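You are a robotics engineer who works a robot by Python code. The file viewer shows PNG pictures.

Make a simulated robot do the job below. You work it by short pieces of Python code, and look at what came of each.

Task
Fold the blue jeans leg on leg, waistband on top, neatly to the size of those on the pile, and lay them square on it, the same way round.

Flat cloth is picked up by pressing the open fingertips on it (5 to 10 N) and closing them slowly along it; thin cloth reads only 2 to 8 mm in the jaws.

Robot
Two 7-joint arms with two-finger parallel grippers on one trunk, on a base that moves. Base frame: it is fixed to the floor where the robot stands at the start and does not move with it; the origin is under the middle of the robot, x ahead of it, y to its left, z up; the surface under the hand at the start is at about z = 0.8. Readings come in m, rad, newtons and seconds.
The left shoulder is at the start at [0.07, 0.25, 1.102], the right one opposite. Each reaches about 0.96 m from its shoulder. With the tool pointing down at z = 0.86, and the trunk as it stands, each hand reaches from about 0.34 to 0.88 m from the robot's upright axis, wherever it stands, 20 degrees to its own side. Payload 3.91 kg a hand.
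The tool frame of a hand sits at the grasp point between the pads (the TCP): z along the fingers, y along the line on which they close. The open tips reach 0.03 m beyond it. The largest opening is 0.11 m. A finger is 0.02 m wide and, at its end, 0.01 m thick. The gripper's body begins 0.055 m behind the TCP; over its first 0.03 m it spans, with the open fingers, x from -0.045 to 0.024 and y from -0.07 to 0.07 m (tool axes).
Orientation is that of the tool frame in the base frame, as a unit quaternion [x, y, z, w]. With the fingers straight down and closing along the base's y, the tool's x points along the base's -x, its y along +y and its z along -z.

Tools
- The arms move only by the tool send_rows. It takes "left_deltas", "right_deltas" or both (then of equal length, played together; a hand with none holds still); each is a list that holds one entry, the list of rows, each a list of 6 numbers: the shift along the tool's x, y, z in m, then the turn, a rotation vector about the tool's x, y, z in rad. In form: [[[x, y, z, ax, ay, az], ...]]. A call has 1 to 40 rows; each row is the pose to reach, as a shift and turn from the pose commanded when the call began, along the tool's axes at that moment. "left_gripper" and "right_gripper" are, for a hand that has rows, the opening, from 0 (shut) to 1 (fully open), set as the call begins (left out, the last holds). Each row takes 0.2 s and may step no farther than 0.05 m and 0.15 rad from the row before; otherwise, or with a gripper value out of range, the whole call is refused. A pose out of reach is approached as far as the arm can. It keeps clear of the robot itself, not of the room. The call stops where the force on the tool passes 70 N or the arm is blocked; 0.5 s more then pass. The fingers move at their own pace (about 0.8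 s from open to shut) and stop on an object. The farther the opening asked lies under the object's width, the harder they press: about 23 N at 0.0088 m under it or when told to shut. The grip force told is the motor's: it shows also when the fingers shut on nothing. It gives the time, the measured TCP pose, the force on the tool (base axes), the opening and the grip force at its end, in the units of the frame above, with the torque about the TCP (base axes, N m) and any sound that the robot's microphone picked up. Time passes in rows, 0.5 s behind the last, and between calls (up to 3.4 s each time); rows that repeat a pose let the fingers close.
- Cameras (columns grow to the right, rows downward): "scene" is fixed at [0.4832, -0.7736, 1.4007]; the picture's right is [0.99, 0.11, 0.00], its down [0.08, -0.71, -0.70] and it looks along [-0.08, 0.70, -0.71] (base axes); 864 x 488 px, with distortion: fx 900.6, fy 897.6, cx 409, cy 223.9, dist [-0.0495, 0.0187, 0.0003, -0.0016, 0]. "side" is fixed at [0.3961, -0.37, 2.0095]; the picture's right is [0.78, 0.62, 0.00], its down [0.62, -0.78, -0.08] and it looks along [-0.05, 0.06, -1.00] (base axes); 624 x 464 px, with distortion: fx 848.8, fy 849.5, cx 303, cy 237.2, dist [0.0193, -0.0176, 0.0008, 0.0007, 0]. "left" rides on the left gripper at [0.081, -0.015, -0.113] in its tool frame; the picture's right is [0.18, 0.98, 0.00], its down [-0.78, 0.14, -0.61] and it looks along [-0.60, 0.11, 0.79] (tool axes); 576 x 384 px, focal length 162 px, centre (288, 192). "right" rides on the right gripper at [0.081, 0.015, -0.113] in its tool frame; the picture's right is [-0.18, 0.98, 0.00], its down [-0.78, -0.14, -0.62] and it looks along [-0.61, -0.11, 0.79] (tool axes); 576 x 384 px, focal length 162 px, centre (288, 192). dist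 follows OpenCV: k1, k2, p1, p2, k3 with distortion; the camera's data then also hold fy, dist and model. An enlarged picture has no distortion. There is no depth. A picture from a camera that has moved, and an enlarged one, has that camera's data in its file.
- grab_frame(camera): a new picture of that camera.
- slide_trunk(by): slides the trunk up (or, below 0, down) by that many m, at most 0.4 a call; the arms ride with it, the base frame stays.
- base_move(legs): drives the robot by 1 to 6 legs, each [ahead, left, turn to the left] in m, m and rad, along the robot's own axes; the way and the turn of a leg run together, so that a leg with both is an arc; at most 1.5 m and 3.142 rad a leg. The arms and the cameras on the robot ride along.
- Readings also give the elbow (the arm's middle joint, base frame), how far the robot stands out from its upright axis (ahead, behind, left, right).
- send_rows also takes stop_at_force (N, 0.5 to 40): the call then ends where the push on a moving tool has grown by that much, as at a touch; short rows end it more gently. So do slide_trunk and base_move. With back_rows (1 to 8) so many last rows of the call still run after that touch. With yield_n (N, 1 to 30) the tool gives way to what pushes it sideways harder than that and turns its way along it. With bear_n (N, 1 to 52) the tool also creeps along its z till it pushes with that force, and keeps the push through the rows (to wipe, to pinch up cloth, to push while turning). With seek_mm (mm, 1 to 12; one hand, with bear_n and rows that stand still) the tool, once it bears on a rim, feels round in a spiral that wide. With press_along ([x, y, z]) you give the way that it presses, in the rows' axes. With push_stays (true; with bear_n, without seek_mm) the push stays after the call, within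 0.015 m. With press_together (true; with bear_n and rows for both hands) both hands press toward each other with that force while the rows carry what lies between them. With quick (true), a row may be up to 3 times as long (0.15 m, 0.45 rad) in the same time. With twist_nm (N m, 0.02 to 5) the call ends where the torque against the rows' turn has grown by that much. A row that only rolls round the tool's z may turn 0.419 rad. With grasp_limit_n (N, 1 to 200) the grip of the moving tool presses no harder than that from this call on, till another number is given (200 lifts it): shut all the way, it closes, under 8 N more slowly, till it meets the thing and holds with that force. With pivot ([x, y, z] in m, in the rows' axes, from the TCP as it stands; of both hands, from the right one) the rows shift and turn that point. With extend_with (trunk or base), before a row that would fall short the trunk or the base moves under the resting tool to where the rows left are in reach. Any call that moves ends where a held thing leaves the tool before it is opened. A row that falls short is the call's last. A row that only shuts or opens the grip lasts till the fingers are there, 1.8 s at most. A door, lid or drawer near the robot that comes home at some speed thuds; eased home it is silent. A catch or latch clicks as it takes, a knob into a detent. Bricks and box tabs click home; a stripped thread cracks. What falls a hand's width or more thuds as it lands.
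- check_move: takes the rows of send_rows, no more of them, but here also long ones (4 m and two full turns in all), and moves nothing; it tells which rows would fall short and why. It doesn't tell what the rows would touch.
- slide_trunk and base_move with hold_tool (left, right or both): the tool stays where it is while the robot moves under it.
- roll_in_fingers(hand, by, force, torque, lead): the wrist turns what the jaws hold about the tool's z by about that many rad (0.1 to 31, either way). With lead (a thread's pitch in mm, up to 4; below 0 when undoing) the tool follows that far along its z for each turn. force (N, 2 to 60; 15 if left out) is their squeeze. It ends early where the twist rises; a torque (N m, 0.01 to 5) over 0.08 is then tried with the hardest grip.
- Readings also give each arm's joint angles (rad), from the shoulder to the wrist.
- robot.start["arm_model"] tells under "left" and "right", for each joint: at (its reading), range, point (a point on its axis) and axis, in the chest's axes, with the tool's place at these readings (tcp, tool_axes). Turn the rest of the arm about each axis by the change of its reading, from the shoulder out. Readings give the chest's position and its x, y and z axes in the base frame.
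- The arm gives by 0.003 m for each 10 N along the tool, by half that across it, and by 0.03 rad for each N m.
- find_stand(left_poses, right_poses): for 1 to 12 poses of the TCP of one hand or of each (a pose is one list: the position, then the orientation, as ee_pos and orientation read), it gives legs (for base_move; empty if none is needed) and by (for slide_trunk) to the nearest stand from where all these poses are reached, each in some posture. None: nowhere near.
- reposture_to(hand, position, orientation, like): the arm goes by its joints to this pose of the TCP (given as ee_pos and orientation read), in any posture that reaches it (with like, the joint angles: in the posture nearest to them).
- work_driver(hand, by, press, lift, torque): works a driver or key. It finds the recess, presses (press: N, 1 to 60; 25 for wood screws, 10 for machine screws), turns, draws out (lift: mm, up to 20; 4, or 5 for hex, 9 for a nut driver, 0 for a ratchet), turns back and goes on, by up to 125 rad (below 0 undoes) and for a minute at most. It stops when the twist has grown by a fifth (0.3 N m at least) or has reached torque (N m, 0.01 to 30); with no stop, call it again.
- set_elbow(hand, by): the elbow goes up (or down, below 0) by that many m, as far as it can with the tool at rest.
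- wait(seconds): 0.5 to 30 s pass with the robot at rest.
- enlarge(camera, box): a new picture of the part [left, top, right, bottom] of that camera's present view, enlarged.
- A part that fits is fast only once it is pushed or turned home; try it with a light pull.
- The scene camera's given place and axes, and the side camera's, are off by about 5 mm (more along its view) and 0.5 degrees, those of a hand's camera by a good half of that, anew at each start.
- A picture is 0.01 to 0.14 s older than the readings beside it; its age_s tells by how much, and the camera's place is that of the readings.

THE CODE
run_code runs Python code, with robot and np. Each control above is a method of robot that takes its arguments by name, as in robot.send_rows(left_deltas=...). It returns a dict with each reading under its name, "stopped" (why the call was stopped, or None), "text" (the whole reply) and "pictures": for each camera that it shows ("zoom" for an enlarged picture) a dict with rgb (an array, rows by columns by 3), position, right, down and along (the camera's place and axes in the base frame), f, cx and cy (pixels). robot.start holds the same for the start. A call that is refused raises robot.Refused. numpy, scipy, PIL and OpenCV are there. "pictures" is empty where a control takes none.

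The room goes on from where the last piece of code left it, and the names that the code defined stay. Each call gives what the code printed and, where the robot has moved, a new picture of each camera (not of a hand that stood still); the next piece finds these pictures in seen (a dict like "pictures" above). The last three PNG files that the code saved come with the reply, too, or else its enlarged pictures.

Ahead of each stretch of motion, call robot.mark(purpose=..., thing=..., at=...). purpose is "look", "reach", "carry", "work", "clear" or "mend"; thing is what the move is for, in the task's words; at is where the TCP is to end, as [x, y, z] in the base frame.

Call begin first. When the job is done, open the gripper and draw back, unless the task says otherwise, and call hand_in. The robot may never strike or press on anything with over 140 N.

Request:
begin()

```text
The code runs in /workdir/runs/start0.
time_s: 0.0
left_ee_pos: [0.495, -0.0655, 1.092]
left_orientation: [0.003, 1.0, -0.001, -0.002]
left_force: [0.0, 0.0, 0.0]
left_moment: [0.0, 0.0, 0.0]
left_width: 0.11
left_finger_force: 0.1
left_joint angles: [1.881, 0.178, -1.44, 1.667, -1.253, 1.716, -1.613]
left_elbow: [0.4471, 0.301, 1.226]
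right_ee_pos: [0.3589, -0.4555, 1.0473]
right_orientation: [0.002, 1.0, 0.0, 0.0]
right_force: [0.0, 0.0, 0.0]
right_moment: [0.0, 0.0, 0.0]
right_width: 0.11
right_finger_force: 0.1
right_joint angles: [0.431, 2.094, -0.288, 2.253, 2.053, -1.41, 0.459]
right_elbow: [0.006, -0.5991, 1.2869]
trunk travel left (down, up): [-0.537, 0.403]
robot x, y, heading: [-0.0011, 0.0004, -0.002]
stands out: [0.55, 0.29, 0.36, 0.69]
chest position: [0.0139, -0.0018, 1.1027]
chest axes: [[0.9999, 0.0, -0.0126], [0.0, 1.0, 0.0017], [0.0126, -0.0017, 0.9999]]
at 0 s; pictures: scene, right, left, side
```

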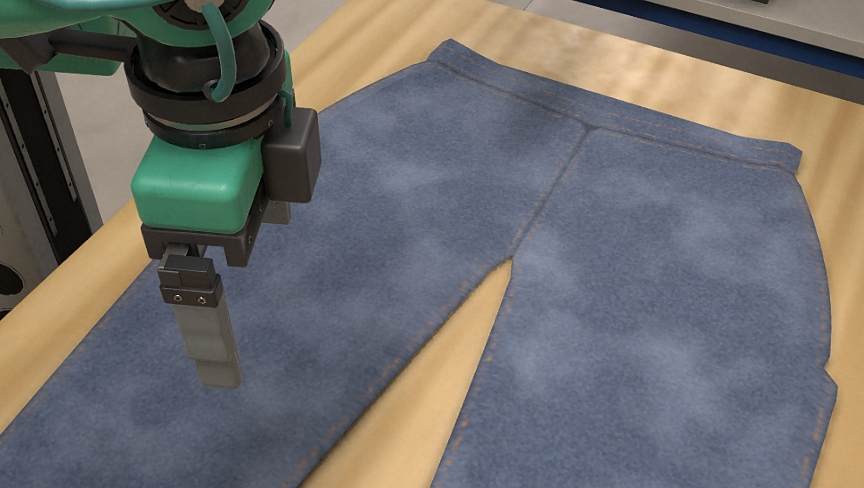

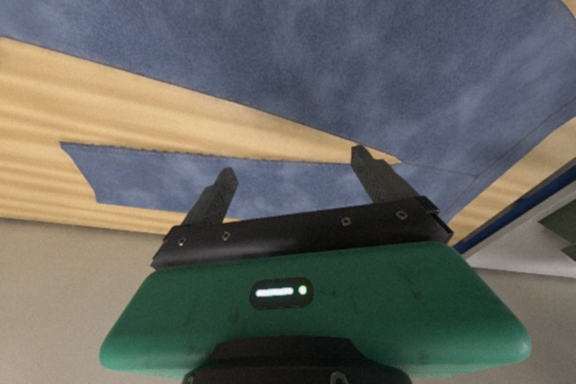

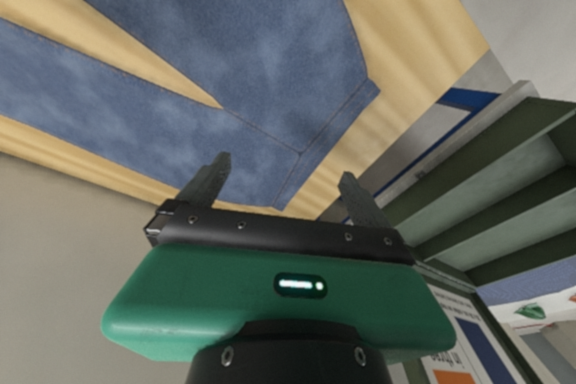

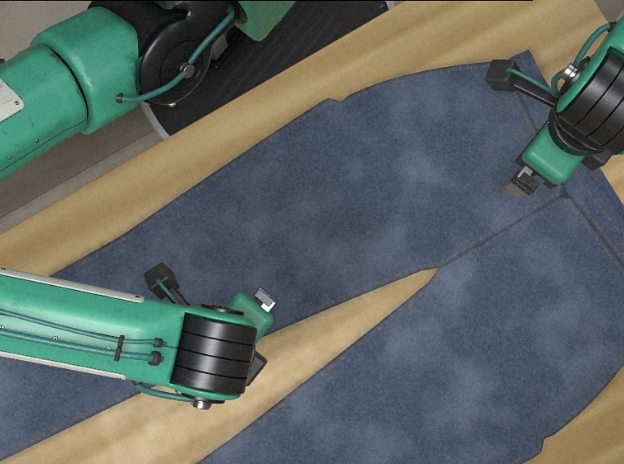

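```python
import numpy as np, cv2, json
from PIL import Image
s=robot.start
for k,v in s.items():
    if k not in('pictures','text'): print(k, v)
for c,p in s['pictures'].items():
    print(c,{k:(v if k!='rgb' else v.shape) for k,v in p.items()})
    Image.fromarray(p['rgb']).resize((p['rgb'].shape[1]*2,p['rgb'].shape[0]*2),Image.LANCZOS).save(f'start_{c}.png')
```

```text
stopped None
time_s 0.0
left_ee_pos [0.495, -0.0655, 1.092]
left_orientation [0.003, 1.0, -0.001, -0.002]
left_force [0.0, 0.0, 0.0]
left_moment [0.0, 0.0, 0.0]
left_width 0.11
left_finger_force 0.1
left_joint angles [1.881, 0.178, -1.44, 1.667, -1.253, 1.716, -1.613]
left_elbow [0.4471, 0.301, 1.226]
right_ee_pos [0.3589, -0.4555, 1.0473]
right_orientation [0.002, 1.0, 0.0, 0.0]
right_force [0.0, 0.0, 0.0]
right_moment [0.0, 0.0, 0.0]
right_width 0.11
right_finger_force 0.1
right_joint angles [0.431, 2.094, -0.288, 2.253, 2.053, -1.41, 0.459]
right_elbow [0.006, -0.5991, 1.2869]
trunk travel left (down, up) [-0.537, 0.403]
robot x, y, heading [-0.0011, 0.0004, -0.002]
stands out [0.55, 0.29, 0.36, 0.69]
chest position [0.0139, -0.0018, 1.1027]
chest axes [[0.9999, 0.0, -0.0126], [0.0, 1.0, 0.0017], [0.0126, -0.0017, 0.9999]]
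arm_model {'left': {'at': [1.88146, 0.1775, -1.4392, 1.66714, -1.25332, 1.71583, -1.61338], 'range': [[-1.15192, 2.96706], [-0.40143, 2.56563], [-2.56563, 2.56563], [0.03491, 2.51327], [-2.86234, 2.86234], [-2.00713, 2.00713], [-3.00197, 3.00197]], 'point': [[0.0561, 0.1763, -0.0007], [0.0561, 0.2519, -0.0008], [0.1681, 0.2732, 0.0367], [0.4319, 0.3032, 0.1278], [0.4547, 0.1879, 0.1522], [0.4632, -0.0607, 0.1901], [0.4644, -0.061, 0.1351]], 'axis': [[0.0, -1.0, 0.0017], [-0.3177, 0.0017, 0.9482], [-0.9333, -0.1771, -0.3124], [0.3369, -0.1308, -0.9324], [-0.0338, 0.988, -0.1508], [0.9991, 0.0374, 0.0209], [-0.0211, 0.0055, 0.9998]], 'slides': [False, False, False, False, False, False, False], 'tcp': [0.4672, -0.0617, 0.0002], 'tool_axes': [[-0.9998, 0.0051, -0.0212], [0.0052, 1.0, -0.0054], [0.0211, -0.0055, -0.9998]]}, 'right': {'at': [0.43179, 2.09509, -0.28885, 2.25287, 2.05286, -1.41075, 0.45937], 'range': [[-1.15192, 2.96706], [-0.40143, 2.56563], [-2.56563, 2.56563], [0.03491, 2.51327], [-2.86234, 2.86234], [-2.00713, 2.00713], [-3.00197, 3.00197]], 'point': [[0.0561, -0.1725, -0.0001], [0.0561, -0.2481, 0.0001], [0.0302, -0.3519, 0.0545], [-0.0106, -0.5969, 0.1852], [0.1037, -0.5606, 0.1783], [0.3275, -0.4512, 0.1434], [0.3289, -0.4514, 0.0884]], 'axis': [[0.0, -1.0, 0.0017], [-0.9029, -0.0007, -0.4299], [-0.2152, -0.8649, 0.4534], [-0.0996, 0.4814, 0.8708], [0.8898, 0.4349, -0.1386], [0.4408, -0.8975, 0.0141], [0.0251, -0.0034, -0.9997]], 'slides': [False, False, False, False, False, False, False], 'tcp': [0.3323, -0.4519, -0.0466], 'tool_axes': [[-0.9997, 0.0026, -0.0251], [0.0027, 1.0, -0.0034], [0.0251, -0.0034, -0.9997]]}}
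scene {'position': array([ 0.4832, -0.7736,  1.4007]), 'right': array([0.9936, 0.1126, 0.    ]), 'down': array([ 0.0799, -0.7055, -0.7042]), 'along': array([-0.0793,  0.6997, -0.71  ]), 'f': 900.6, 'cx': 409.0, 'cy': 223.9, 'fy': 897.6, 'dist': array([-0.0495,  0.0187,  0.0003, -0.0016,  0.    ]), 'model': 'radial', 'age_s': 0.091, 'rgb': (488, 864, 3)}
right {'position': array([ 0.2779, -0.4419,  1.1603]), 'right': array([1.793e-01, 9.838e-01, 3.000e-04]), 'down': array([ 0.7763, -0.1417,  0.6142]), 'along': array([ 0.6043, -0.1099, -0.7892]), 'f': 162.3, 'cx': 288.0, 'cy': 192.0, 'age_s': 0.035, 'rgb': (384, 576, 3)}
left {'position': array([ 0.4149, -0.0785,  1.2055]), 'right': array([-1.750e-01,  9.846e-01, -7.000e-04]), 'down': array([0.7794, 0.139 , 0.6109]), 'along': array([ 0.6016,  0.1064, -0.7917]), 'f': 162.3, 'cx': 288.0, 'cy': 192.0, 'age_s': 0.028, 'rgb': (384, 576, 3)}
side {'position': array([ 0.3961, -0.37  ,  2.0095]), 'right': array([0.7827, 0.6224, 0.    ]), 'down': array([ 0.6204, -0.7802, -0.08  ]), 'along': array([-0.0498,  0.0627, -0.9968]), 'f': 848.8, 'cx': 303.0, 'cy': 237.2, 'fy': 849.5, 'dist': array([ 0.0193, -0.0176,  0.0008,  0.0007,  0.    ]), 'model': 'radial', 'age_s': 0.107, 'rgb': (464, 624, 3)}
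at 0 s; pictures: start_right.png, start_left.png, start_side.png
```

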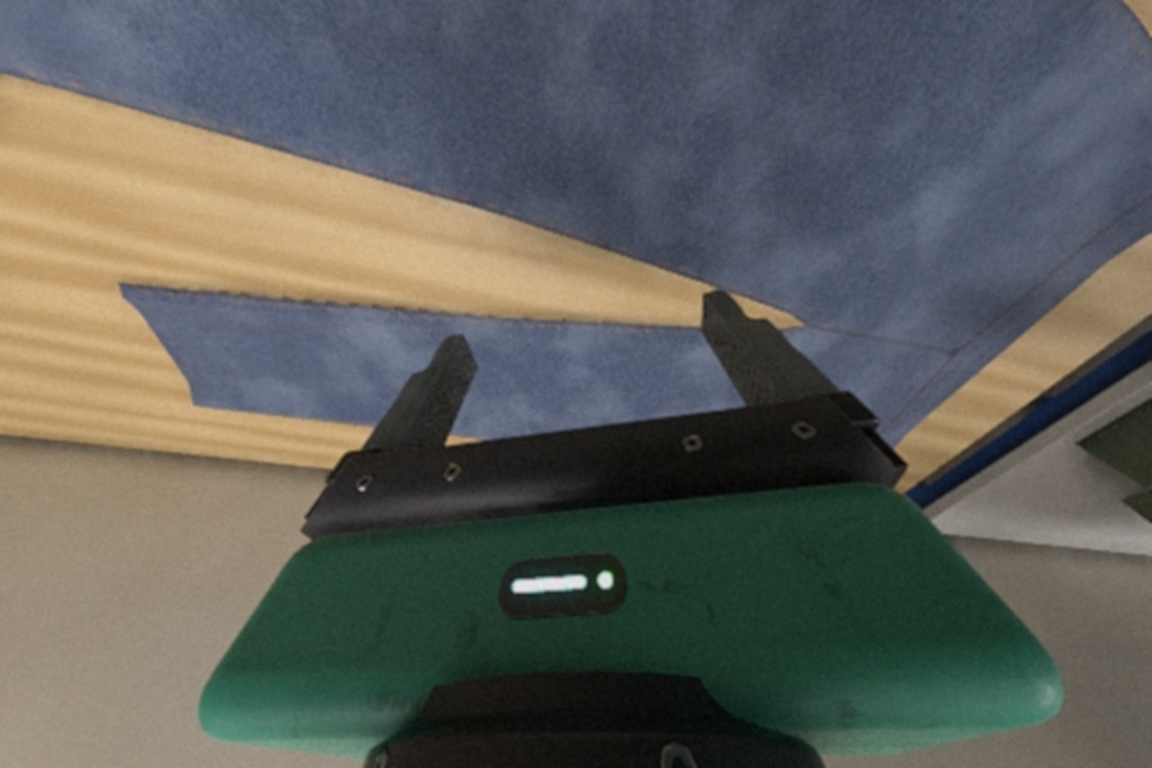

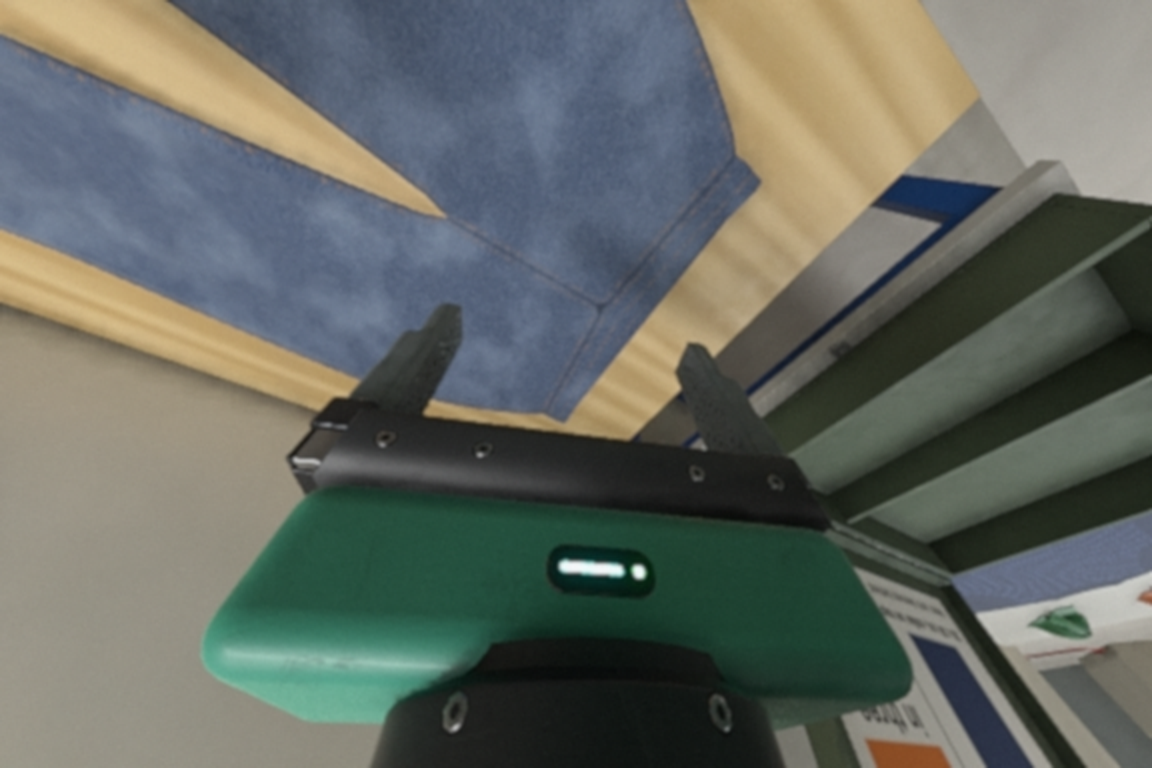

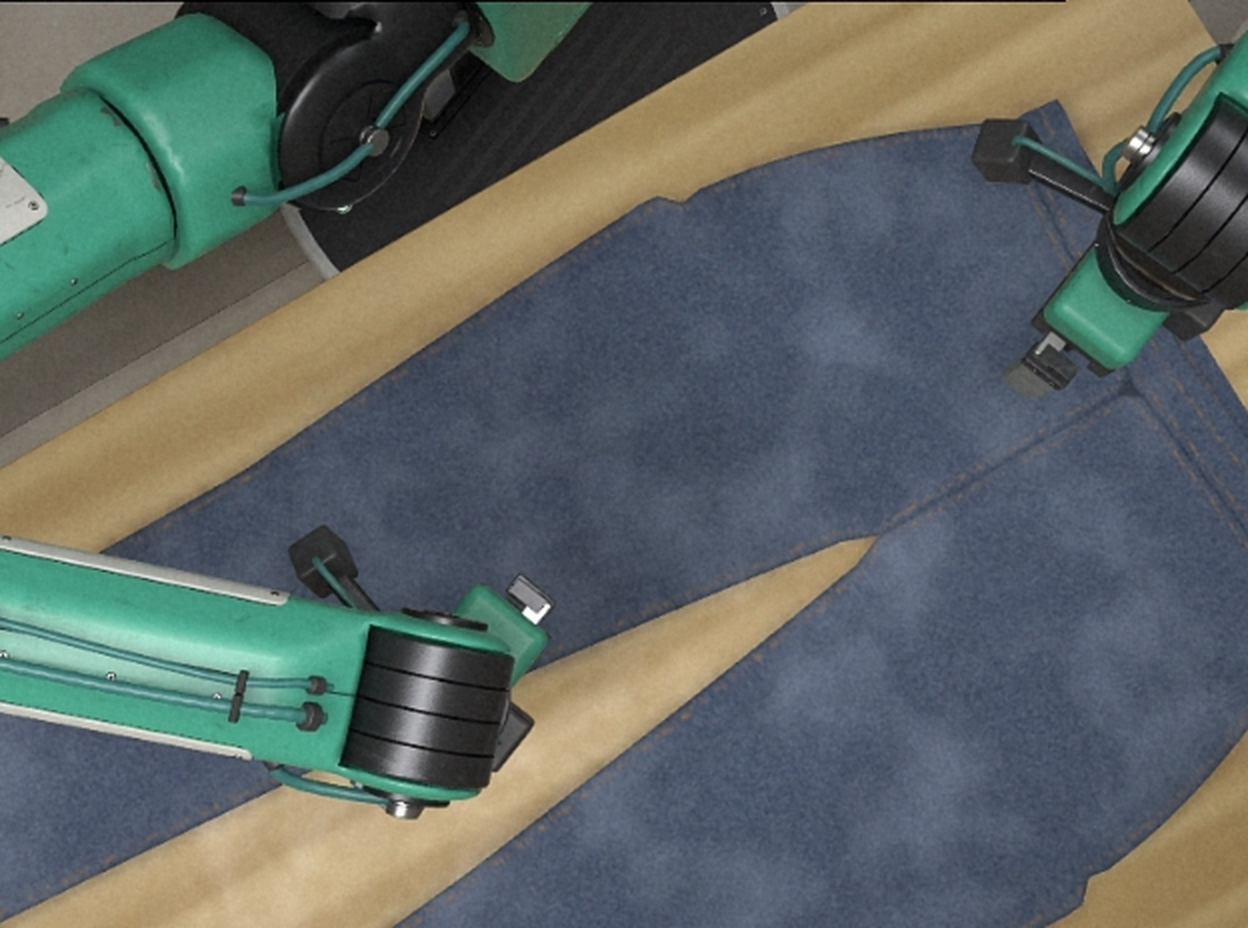

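```python
def proj(p,P):
    P=np.asarray(P,float); d=P-np.asarray(p['position'])
    x=d@np.asarray(p['right']); y=d@np.asarray(p['down']); z=d@np.asarray(p['along'])
    z=np.where(z>1e-3,z,np.nan)
    x=x/z;y=y/z
    if 'dist' in p and p['dist'] is not None:
        k1,k2,p1,p2,k3=p['dist']; r2=x*x+y*y
        r2=np.where(r2<1.0,r2,np.nan)
        g=1+k1*r2+k2*r2*r2+k3*r2**3
        x,y=x*g+2*p1*x*y+p2*(r2+2*x*x), y*g+p1*(r2+2*y*y)+2*p2*x*y
    return np.stack([p['f']*x+p['cx'],p.get('fy',p['f'])*y+p['cy']],-1)
def ray(p,u,v):
    if 'dist' in p and p['dist'] is not None:
        K=np.array([[p['f'],0,p['cx']],[0,p.get('fy',p['f']),p['cy']],[0,0,1]])
        x,y=cv2.undistortPoints(np.array([[[u,v]]],float),K,np.asarray(p['dist'],float))[0,0]
    else: x=(u-p['cx'])/p['f']; y=(v-p['cy'])/p.get('fy',p['f'])
    d=x*np.asarray(p['right'])+y*np.asarray(p['down'])+np.asarray(p['along'])
    return d/np.linalg.norm(d)
def bp(p,u,v,z=0.8):
    d=ray(p,u,v); o=np.asarray(p['position']); return o+d*(z-o[2])/d[2]
def ortho(p,z=0.8,xr=(-0.2,1.3),yr=(-1.6,0.5),res=0.002,grid=0.1):
    # picture: up = +x, left = +y
    xs=np.arange(xr[1],xr[0],-res); ys=np.arange(yr[1],yr[0],-res)
    X,Y=np.meshgrid(xs,ys,indexing='ij')
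    uv=proj(p,np.stack([X,Y,np.full_like(X,z)],-1)); uv=np.nan_to_num(uv,nan=-100).astype(np.float32)
    im=cv2.remap(p['rgb'],uv[...,0],uv[...,1],cv2.INTER_CUBIC)
    if grid: im=addgrid(im,xr,yr,res,grid)
    return im
def addgrid(im,xr,yr,res,grid=0.1):
    im=im.copy(); ov=im.copy()
    for x in np.arange(np.ceil(xr[0]/grid)*grid,xr[1],grid):
        r=int(round((xr[1]-x)/res)); cv2.line(ov,(0,r),(im.shape[1],r),(255,255,255),1); cv2.putText(im,f'{x:.2f}',(2,r-2),0,0.4,(255,60,60),1);cv2.putText(ov,f'{x:.2f}',(2,r-2),0,0.4,(255,60,60),1)
    for y in np.arange(np.ceil(yr[0]/grid)*grid,yr[1],grid):
        c=int(round((yr[1]-y)/res)); cv2.line(ov,(c,0),(c,im.shape[0]),(255,255,255),1); cv2.putText(im,f'{y:.2f}',(c+2,12),0,0.4,(255,60,60),1);cv2.putText(ov,f'{y:.2f}',(c+2,12),0,0.4,(255,60,60),1)
    return cv2.addWeighted(im,0.7,ov,0.3,0)
def save(im,n): Image.fromarray(im).save(n)
P0=s['pictures']
save(ortho(P0['right']),'o_right.png'); save(ortho(P0['left']),'o_left.png')
a=ortho(P0['side'],grid=0); b=ortho(P0['scene'],grid=0)
c=np.where(a.sum(-1,keepdims=True)>0,a,b)
save(addgrid(c,(-0.2,1.3),(-1.6,0.5),0.002),'o_fixed.png')
```

```text
at 0 s; pictures: o_right.png, o_left.png, o_fixed.png
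```

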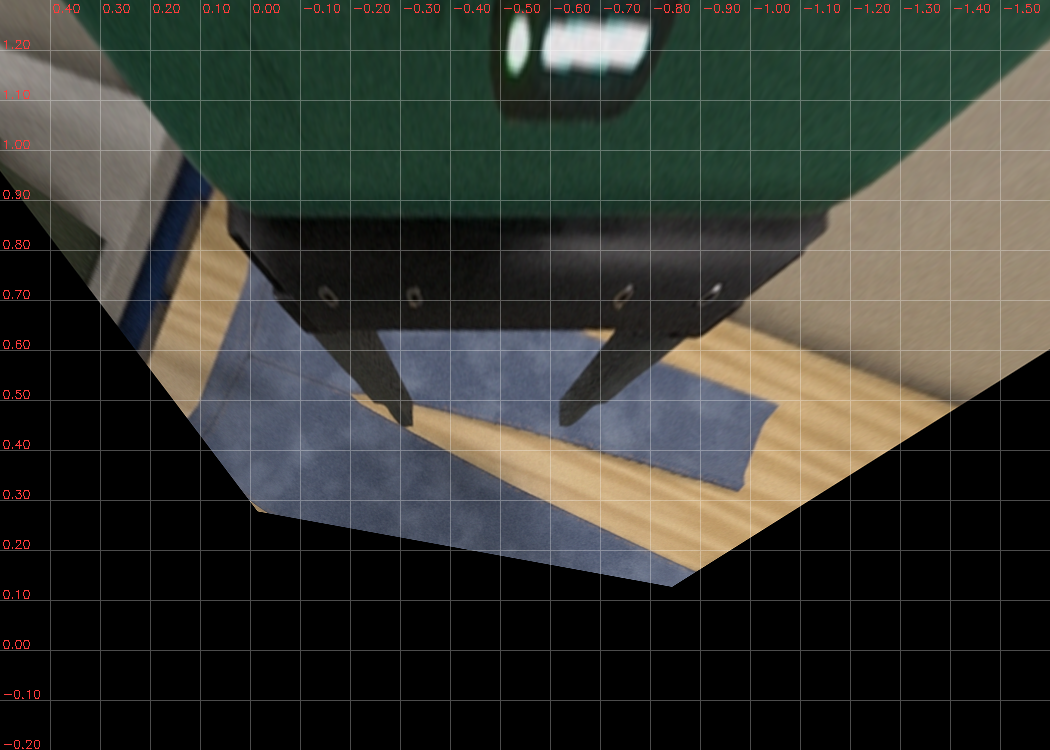

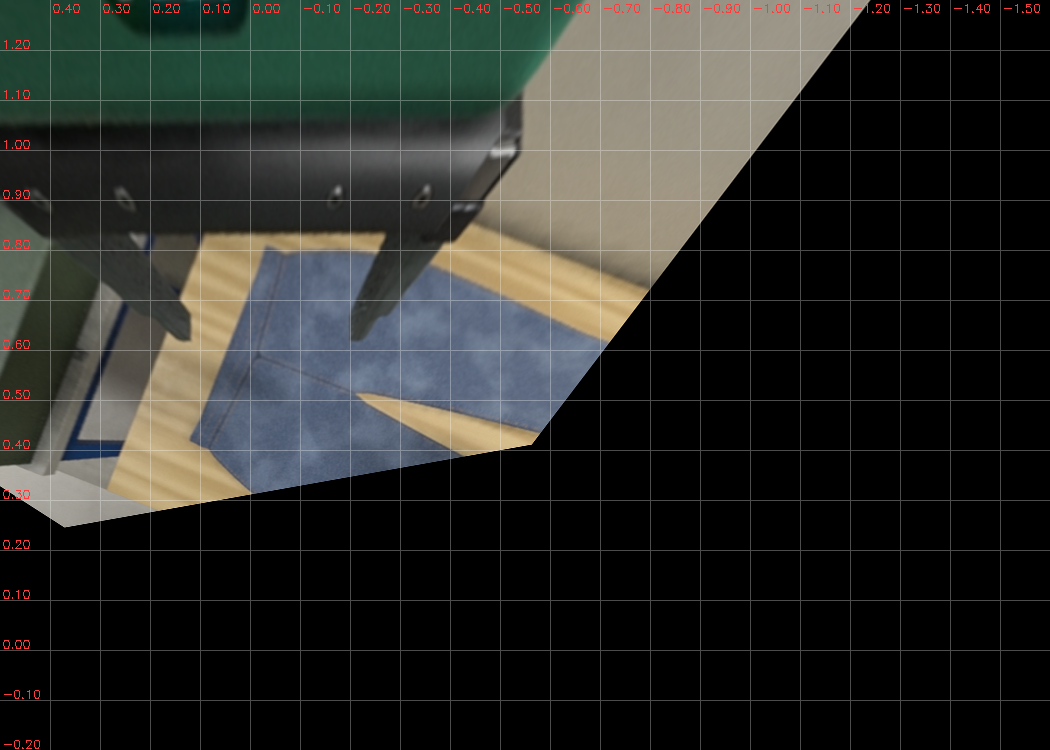

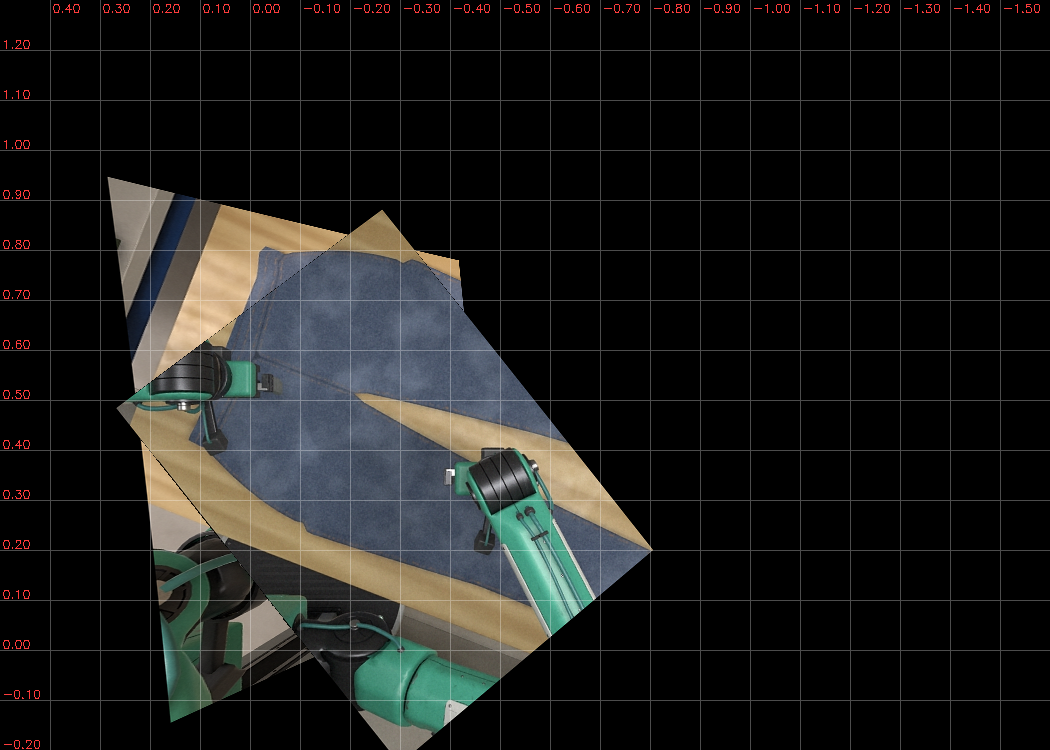

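```python
r=robot.enlarge(camera='scene',box=[640,100,864,420]); save(r['pictures']['zoom']['rgb'],'z1.png')
r=robot.enlarge(camera='scene',box=[0,0,330,330]); save(r['pictures']['zoom']['rgb'],'z2.png')
r=robot.enlarge(camera='side',box=[100,0,420,200]); save(r['pictures']['zoom']['rgb'],'z3.png')
print(r['text'])
```

```text
1.95 times; it has an f, cx and cy of its own
at 0 s; pictures: z1.png, z2.png, z3.png
```

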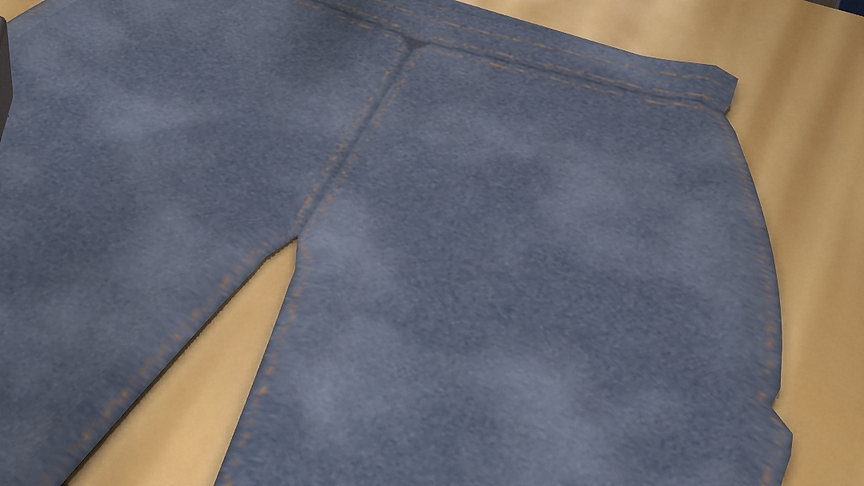

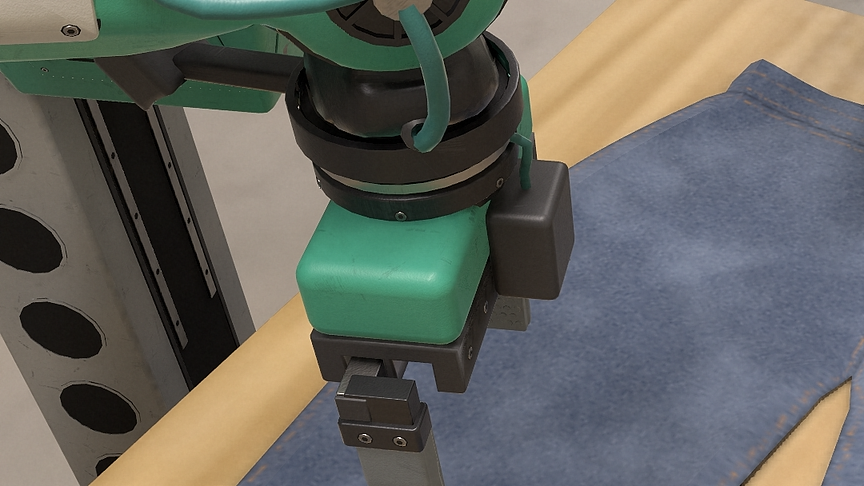

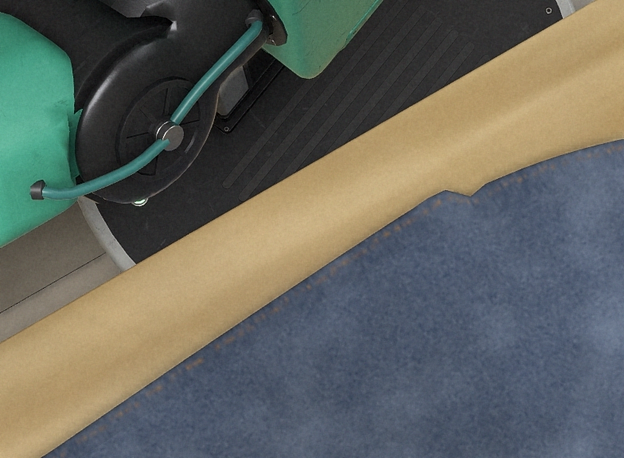

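```python
def woodmask(im):
    f=im.astype(float); return (f[...,0]-f[...,2]>45)&(f[...,0]>f[...,1])
def bluemask(im):
    f=cv2.GaussianBlur(im,(0,0),0.8).astype(float); return (f[...,2]-f[...,0]>8)&(f[...,2]>=f[...,1])
p=P0['side']; m=woodmask(p['rgb'])
pts=[]
for u in range(5,390,8):
    col=np.where(m[:,u])[0]
    # first long run
    for v in col:
        if m[v:v+10,u].all(): pts.append(bp(p,u,v-0.5)); break
pts=np.array(pts); A=np.polyfit(pts[:,1],pts[:,0],1); res=pts[:,0]-np.polyval(A,pts[:,1]); print(A,res.std(),np.degrees(np.arctan(A[0])))
TH=-np.arctan(A[0]); N=np.array([np.cos(TH),np.sin(TH),0]); T=np.array([-np.sin(TH),np.cos(TH),0]); Z=np.array([0,0,1.])
def W(n,t,z=0.8): return n*N+t*T+z*Z
def NT(P): P=np.asarray(P); return np.stack([P@N,P@T,P@Z],-1)
print('edge n',NT(pts)[:,0].mean())
def orthoT(p,z=0.8,nr=(0.1,1.05),tr=(-1.6,0.5),res=0.002,grid=0.1):
    xs=np.arange(nr[1],nr[0],-res); ys=np.arange(tr[1],tr[0],-res)
    X,Y=np.meshgrid(xs,ys,indexing='ij')
    Pw=X[...,None]*N+Y[...,None]*T+z*Z
    uv=proj(p,Pw); uv=np.nan_to_num(uv,nan=-100).astype(np.float32)
    im=cv2.remap(p['rgb'],uv[...,0],uv[...,1],cv2.INTER_CUBIC)
    if grid: im=addgrid(im,nr,tr,res,grid)
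    return im
kw=dict(nr=(0.1,1.05),tr=(-1.2,0.5),res=0.00125)
a=orthoT(P0['side'],grid=0,**kw); b=orthoT(P0['scene'],grid=0,**kw)
c=np.where(a.sum(-1,keepdims=True)>0,a,b)
save(addgrid(c,kw['nr'],kw['tr'],kw['res']),'o_fixed.png')
save(orthoT(P0['right'],**kw),'o_right.png'); save(orthoT(P0['left'],**kw),'o_left.png')
```

```text
[0.38512392 0.20953922] 0.00041754906882748475 21.062888703246678
edge n 0.19553917034299054
at 0 s; pictures: o_fixed.png, o_right.png, o_left.png
```

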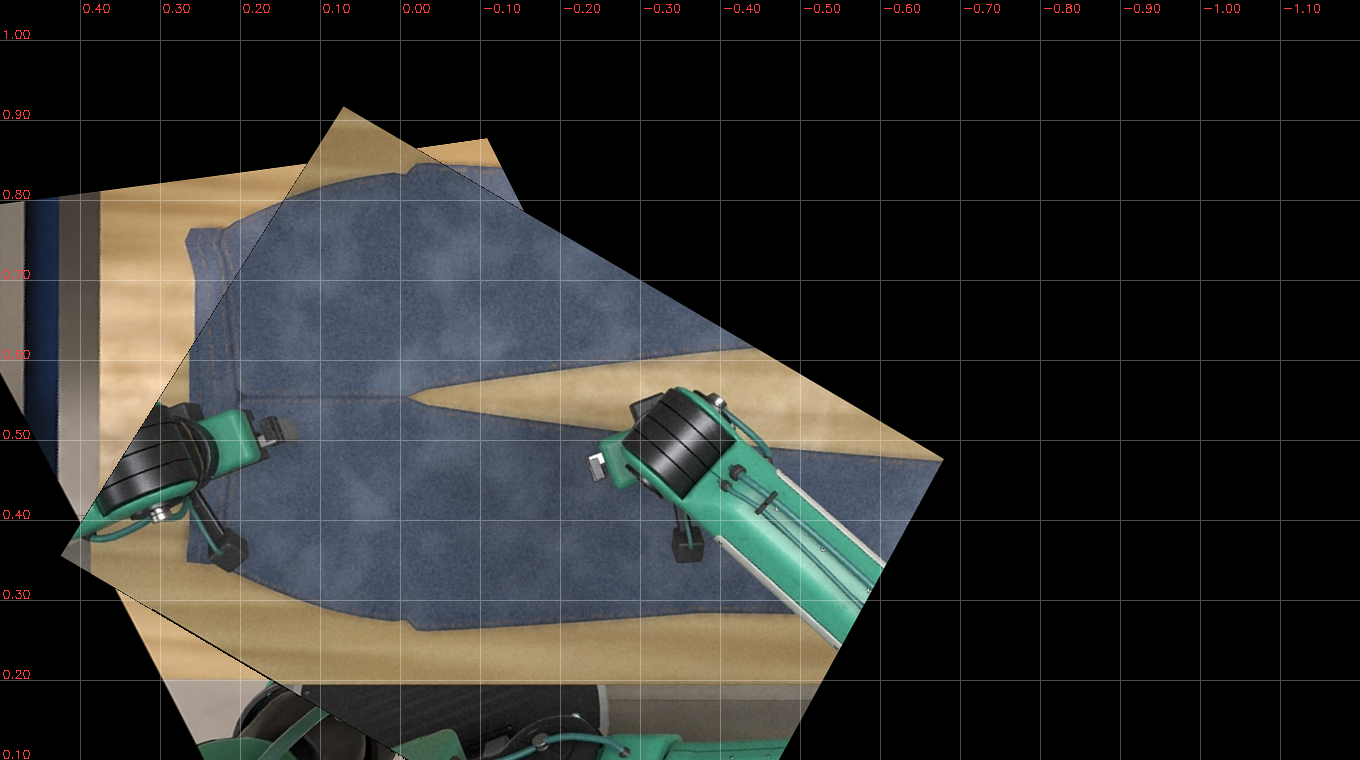

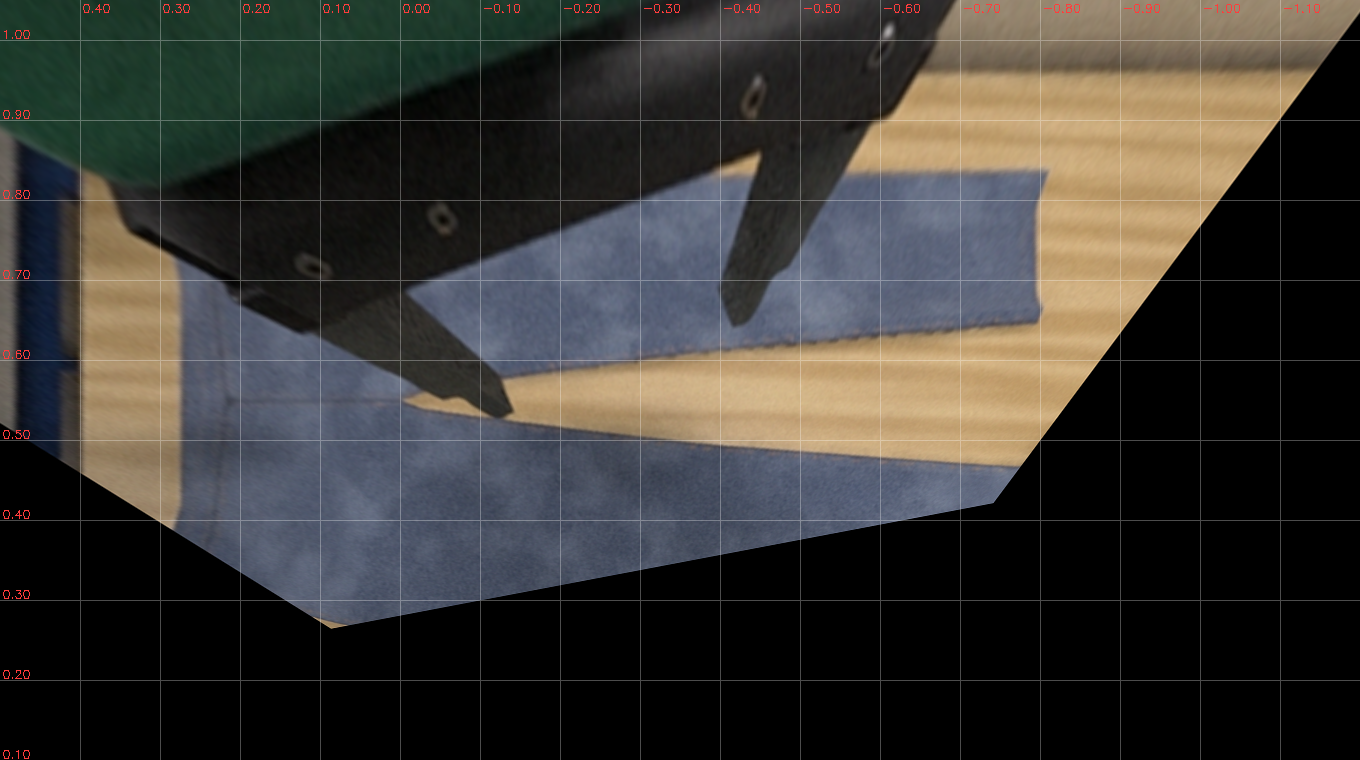

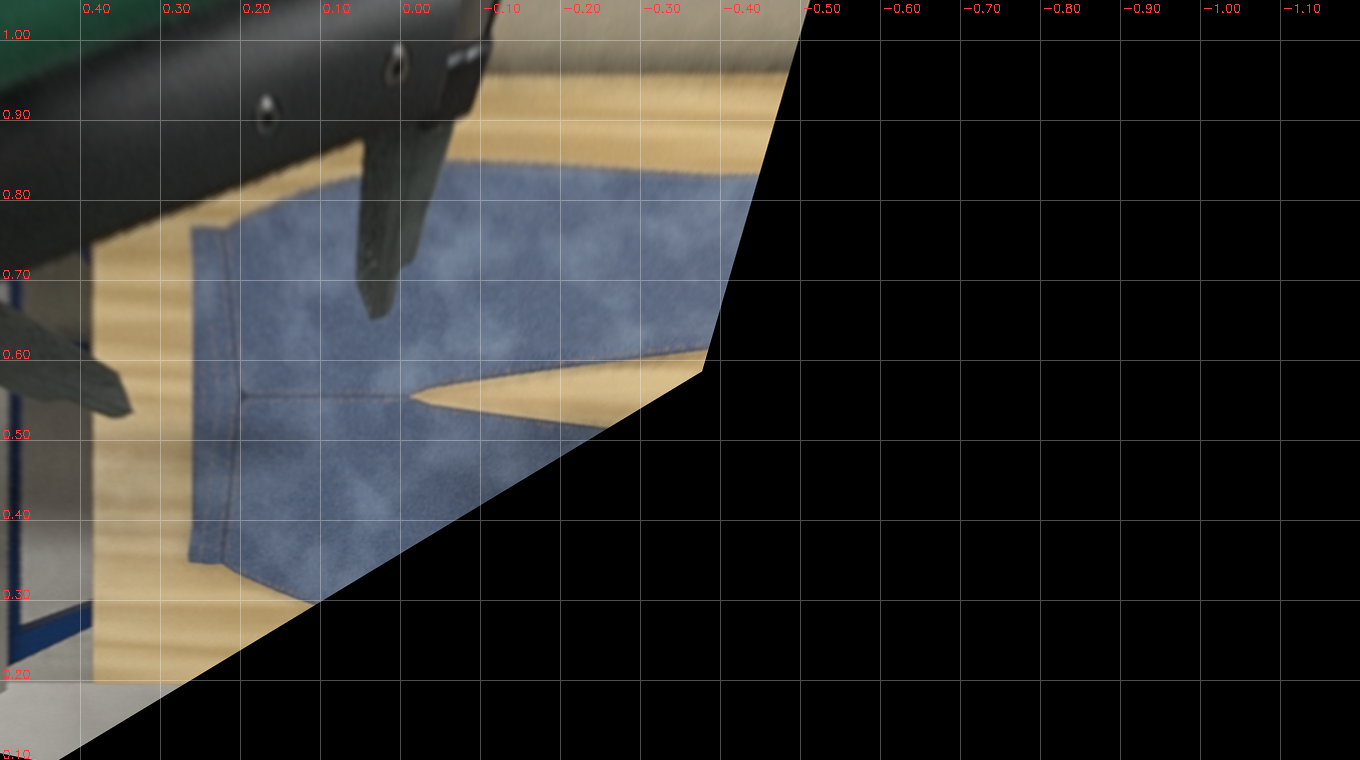

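```python
from scipy.spatial.transform import Rotation as Rot, Slerp
last=dict(s)
def show(r,keys=('time_s','stopped')):
    global last
    last.update({k:v for k,v in r.items() if k not in('pictures',)})
    print('t',r.get('time_s'),'stopped:',r.get('stopped'))
    for h in('left','right'):
        if h+'_ee_pos' in r:
            print(' ',h,'NTZ',np.round(NT(r[h+'_ee_pos']),4),'F',np.round(NT(r[h+'_force']),1),'w',r[h+'_width'],'g',r[h+'_finger_force'],'q',r[h+'_joint angles'],'elb',np.round(NT(r[h+'_elbow']),2))
    if 'robot x, y, heading' in r:
        x,y,a=r['robot x, y, heading']; print('  base NT',np.round(NT([x,y,0])[:2],4),'rel heading',round(a-TH,4),'chest z',r['chest position'][2])
def leg_to(n,t,head=None):
    x,y,a=last['robot x, y, heading']; head=TH if head is None else head
    d=W(n,t,0)[:2]-np.array([x,y]); c,s_=np.cos(a),np.sin(a); d=np.array([[c,s_],[-s_,c]])@d
    th=head-a
    V=np.eye(2) if abs(th)<1e-6 else np.array([[np.sin(th),-(1-np.cos(th))],[1-np.cos(th),np.sin(th)]])/th
    v=np.linalg.solve(V,d); return [float(v[0]),float(v[1]),float(th)]
lg=leg_to(0.0,-0.27); print(lg)
robot.mark(purpose='reach',thing='blue jeans',at=[0.24,-0.81,1.05])
r=robot.base_move(legs=[lg]); show(r); print(r['text'])
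```

```text
[-0.04819703337577294, -0.26717769925421286, -0.36561675785277337]
t 2.5 stopped: None
  left NTZ [ 0.4956 -0.3368  1.0919] F [0.  0.  0.1] w 0.11 g 0.0 q [1.881, 0.178, -1.44, 1.667, -1.253, 1.717, -1.613] elb [0.45 0.03 1.23]
  right NTZ [ 0.3566 -0.7257  1.0469] F [ 0.1  0.4 -0.1] w 0.11 g 0.1 q [0.431, 2.091, -0.288, 2.253, 2.053, -1.414, 0.463] elb [ 0.   -0.87  1.29]
  base NT [-0.0018 -0.2687] rel heading -0.0034 chest z 1.1028
time_s: 2.5
left_ee_pos: [0.3414, -0.4924, 1.0919]
left_orientation: [0.189, 0.982, 0.0, -0.003]
left_force: [0.0, 0.0, 0.1]
left_moment: [0.01, 0.0, 0.0]
left_width: 0.11
left_finger_force: 0.0
left_joint angles: [1.881, 0.178, -1.44, 1.667, -1.253, 1.717, -1.613]
left_elbow: [0.4309, -0.1341, 1.2259]
right_ee_pos: [0.072, -0.8054, 1.0469]
right_orientation: [0.188, 0.982, 0.001, -0.001]
right_force: [0.2, 0.3, -0.1]
right_moment: [-0.02, 0.01, -0.01]
right_width: 0.11
right_finger_force: 0.1
right_joint angles: [0.431, 2.091, -0.288, 2.253, 2.053, -1.414, 0.463]
right_elbow: [-0.31, -0.8109, 1.286]
trunk travel left (down, up): [-0.537, 0.403]
robot x, y, heading: [-0.0982, -0.2501, -0.371]
stands out: [0.55, 0.29, 0.36, 0.69]
chest position: [-0.083, -0.2571, 1.1028]
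chest axes: [[0.9303, -0.3665, -0.0127], [0.3666, 0.9304, 0.0014], [0.0113, -0.006, 0.9999]]
at 3 s; pictures: scene, right, left, side
```

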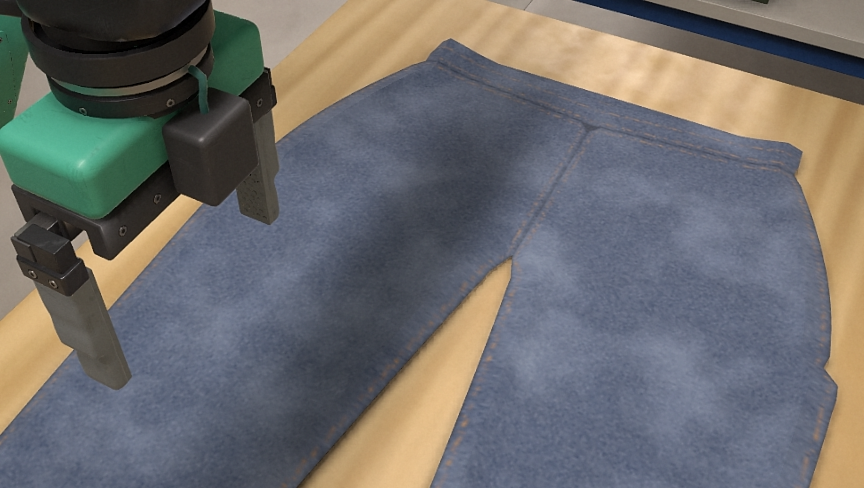

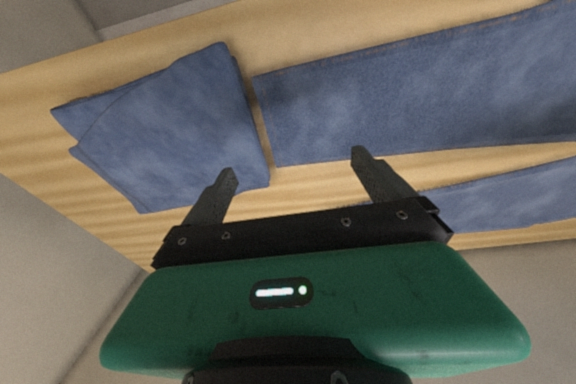

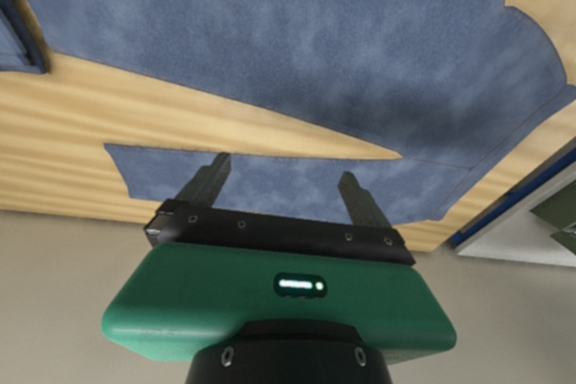

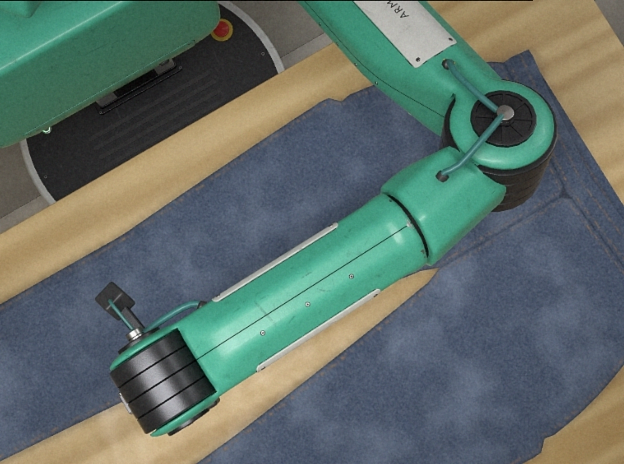

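```python
P1=dict(seen)
zr=robot.enlarge(camera='right',box=[30,20,300,230])['pictures']['zoom']; save(zr['rgb'],'z1.png'); print(zr['rgb'].shape)
zl=robot.enlarge(camera='left',box=[0,0,120,90])['pictures']['zoom']; save(zl['rgb'],'z2.png')
save(orthoT(zr,z=0.85,nr=(0.15,0.7),tr=(-1.35,-0.65),res=0.0007,grid=0.05),'o_right.png')
```

```text
(384, 576, 3)
at 3 s; pictures: z1.png, z2.png, o_right.png
```

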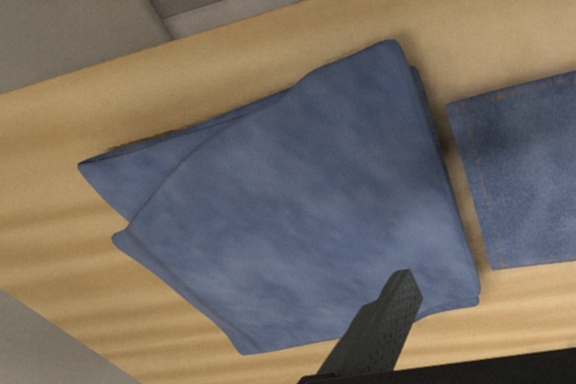

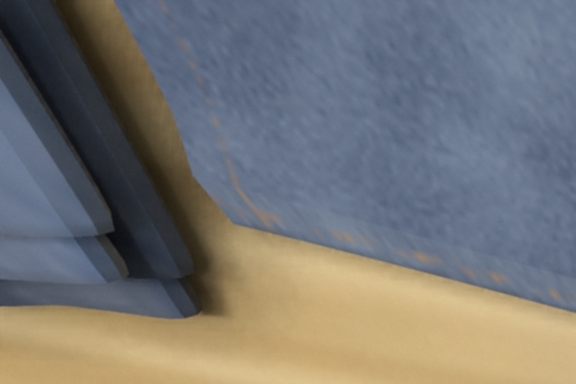

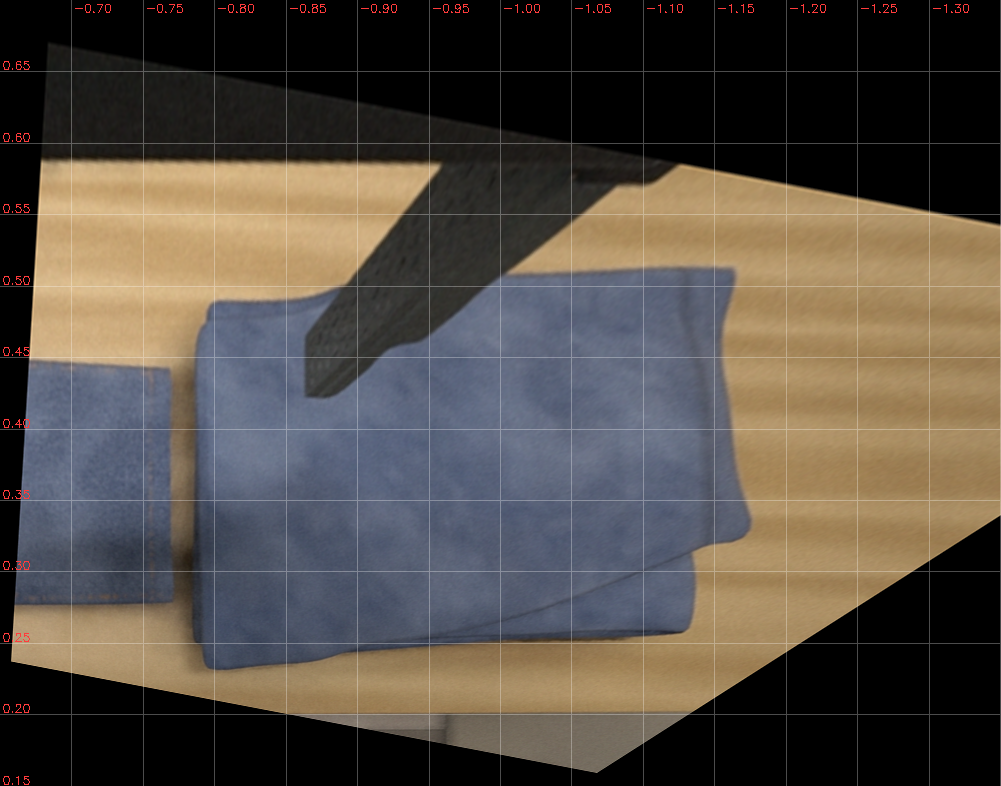

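```python
zr2=robot.enlarge(camera='right',box=[210,130,306,194])['pictures']['zoom']; save(cv2.resize(zr2['rgb'],None,fx=2,fy=2,interpolation=cv2.INTER_CUBIC),'z1.png')
zl2=robot.enlarge(camera='left',box=[0,14,96,78])['pictures']['zoom']; save(cv2.resize(zl2['rgb'],None,fx=2,fy=2,interpolation=cv2.INTER_CUBIC),'z2.png')
zr3=robot.enlarge(camera='right',box=[40,80,190,220])['pictures']['zoom']; save(cv2.resize(zr3['rgb'],None,fx=2,fy=2,interpolation=cv2.INTER_CUBIC),'z3.png')
for z in (zr2,zl2,zr3): print({k:(v if k!='rgb' else v.shape) for k,v in z.items()})
```

```text
{'position': array([ 0.0023, -0.7632,  1.1602]), 'right': array([0.5277, 0.8494, 0.001 ]), 'down': array([ 0.6707, -0.4173,  0.6131]), 'along': array([ 0.5213, -0.323 , -0.7899]), 'f': 973.6, 'cx': 468.0, 'cy': 372.0, 'age_s': 0.027, 'rgb': (384, 576, 3)}
{'position': array([ 0.2617, -0.4751,  1.2055]), 'right': array([ 1.980e-01,  9.802e-01, -1.000e-04]), 'down': array([ 0.7763, -0.1568,  0.6106]), 'along': array([ 0.5985, -0.121 , -0.7919]), 'f': 973.6, 'cx': 1728.0, 'cy': 1068.0, 'age_s': 0.02, 'rgb': (384, 576, 3)}
{'position': array([ 0.0023, -0.7632,  1.1602]), 'right': array([0.5277, 0.8494, 0.001 ]), 'down': array([ 0.6707, -0.4173,  0.6131]), 'along': array([ 0.5213, -0.323 , -0.7899]), 'f': 445.1, 'cx': 762.5, 'cy': 307.2, 'age_s': 0.027, 'rgb': (384, 576, 3)}
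at 3 s; pictures: z1.png, z2.png, z3.png
```

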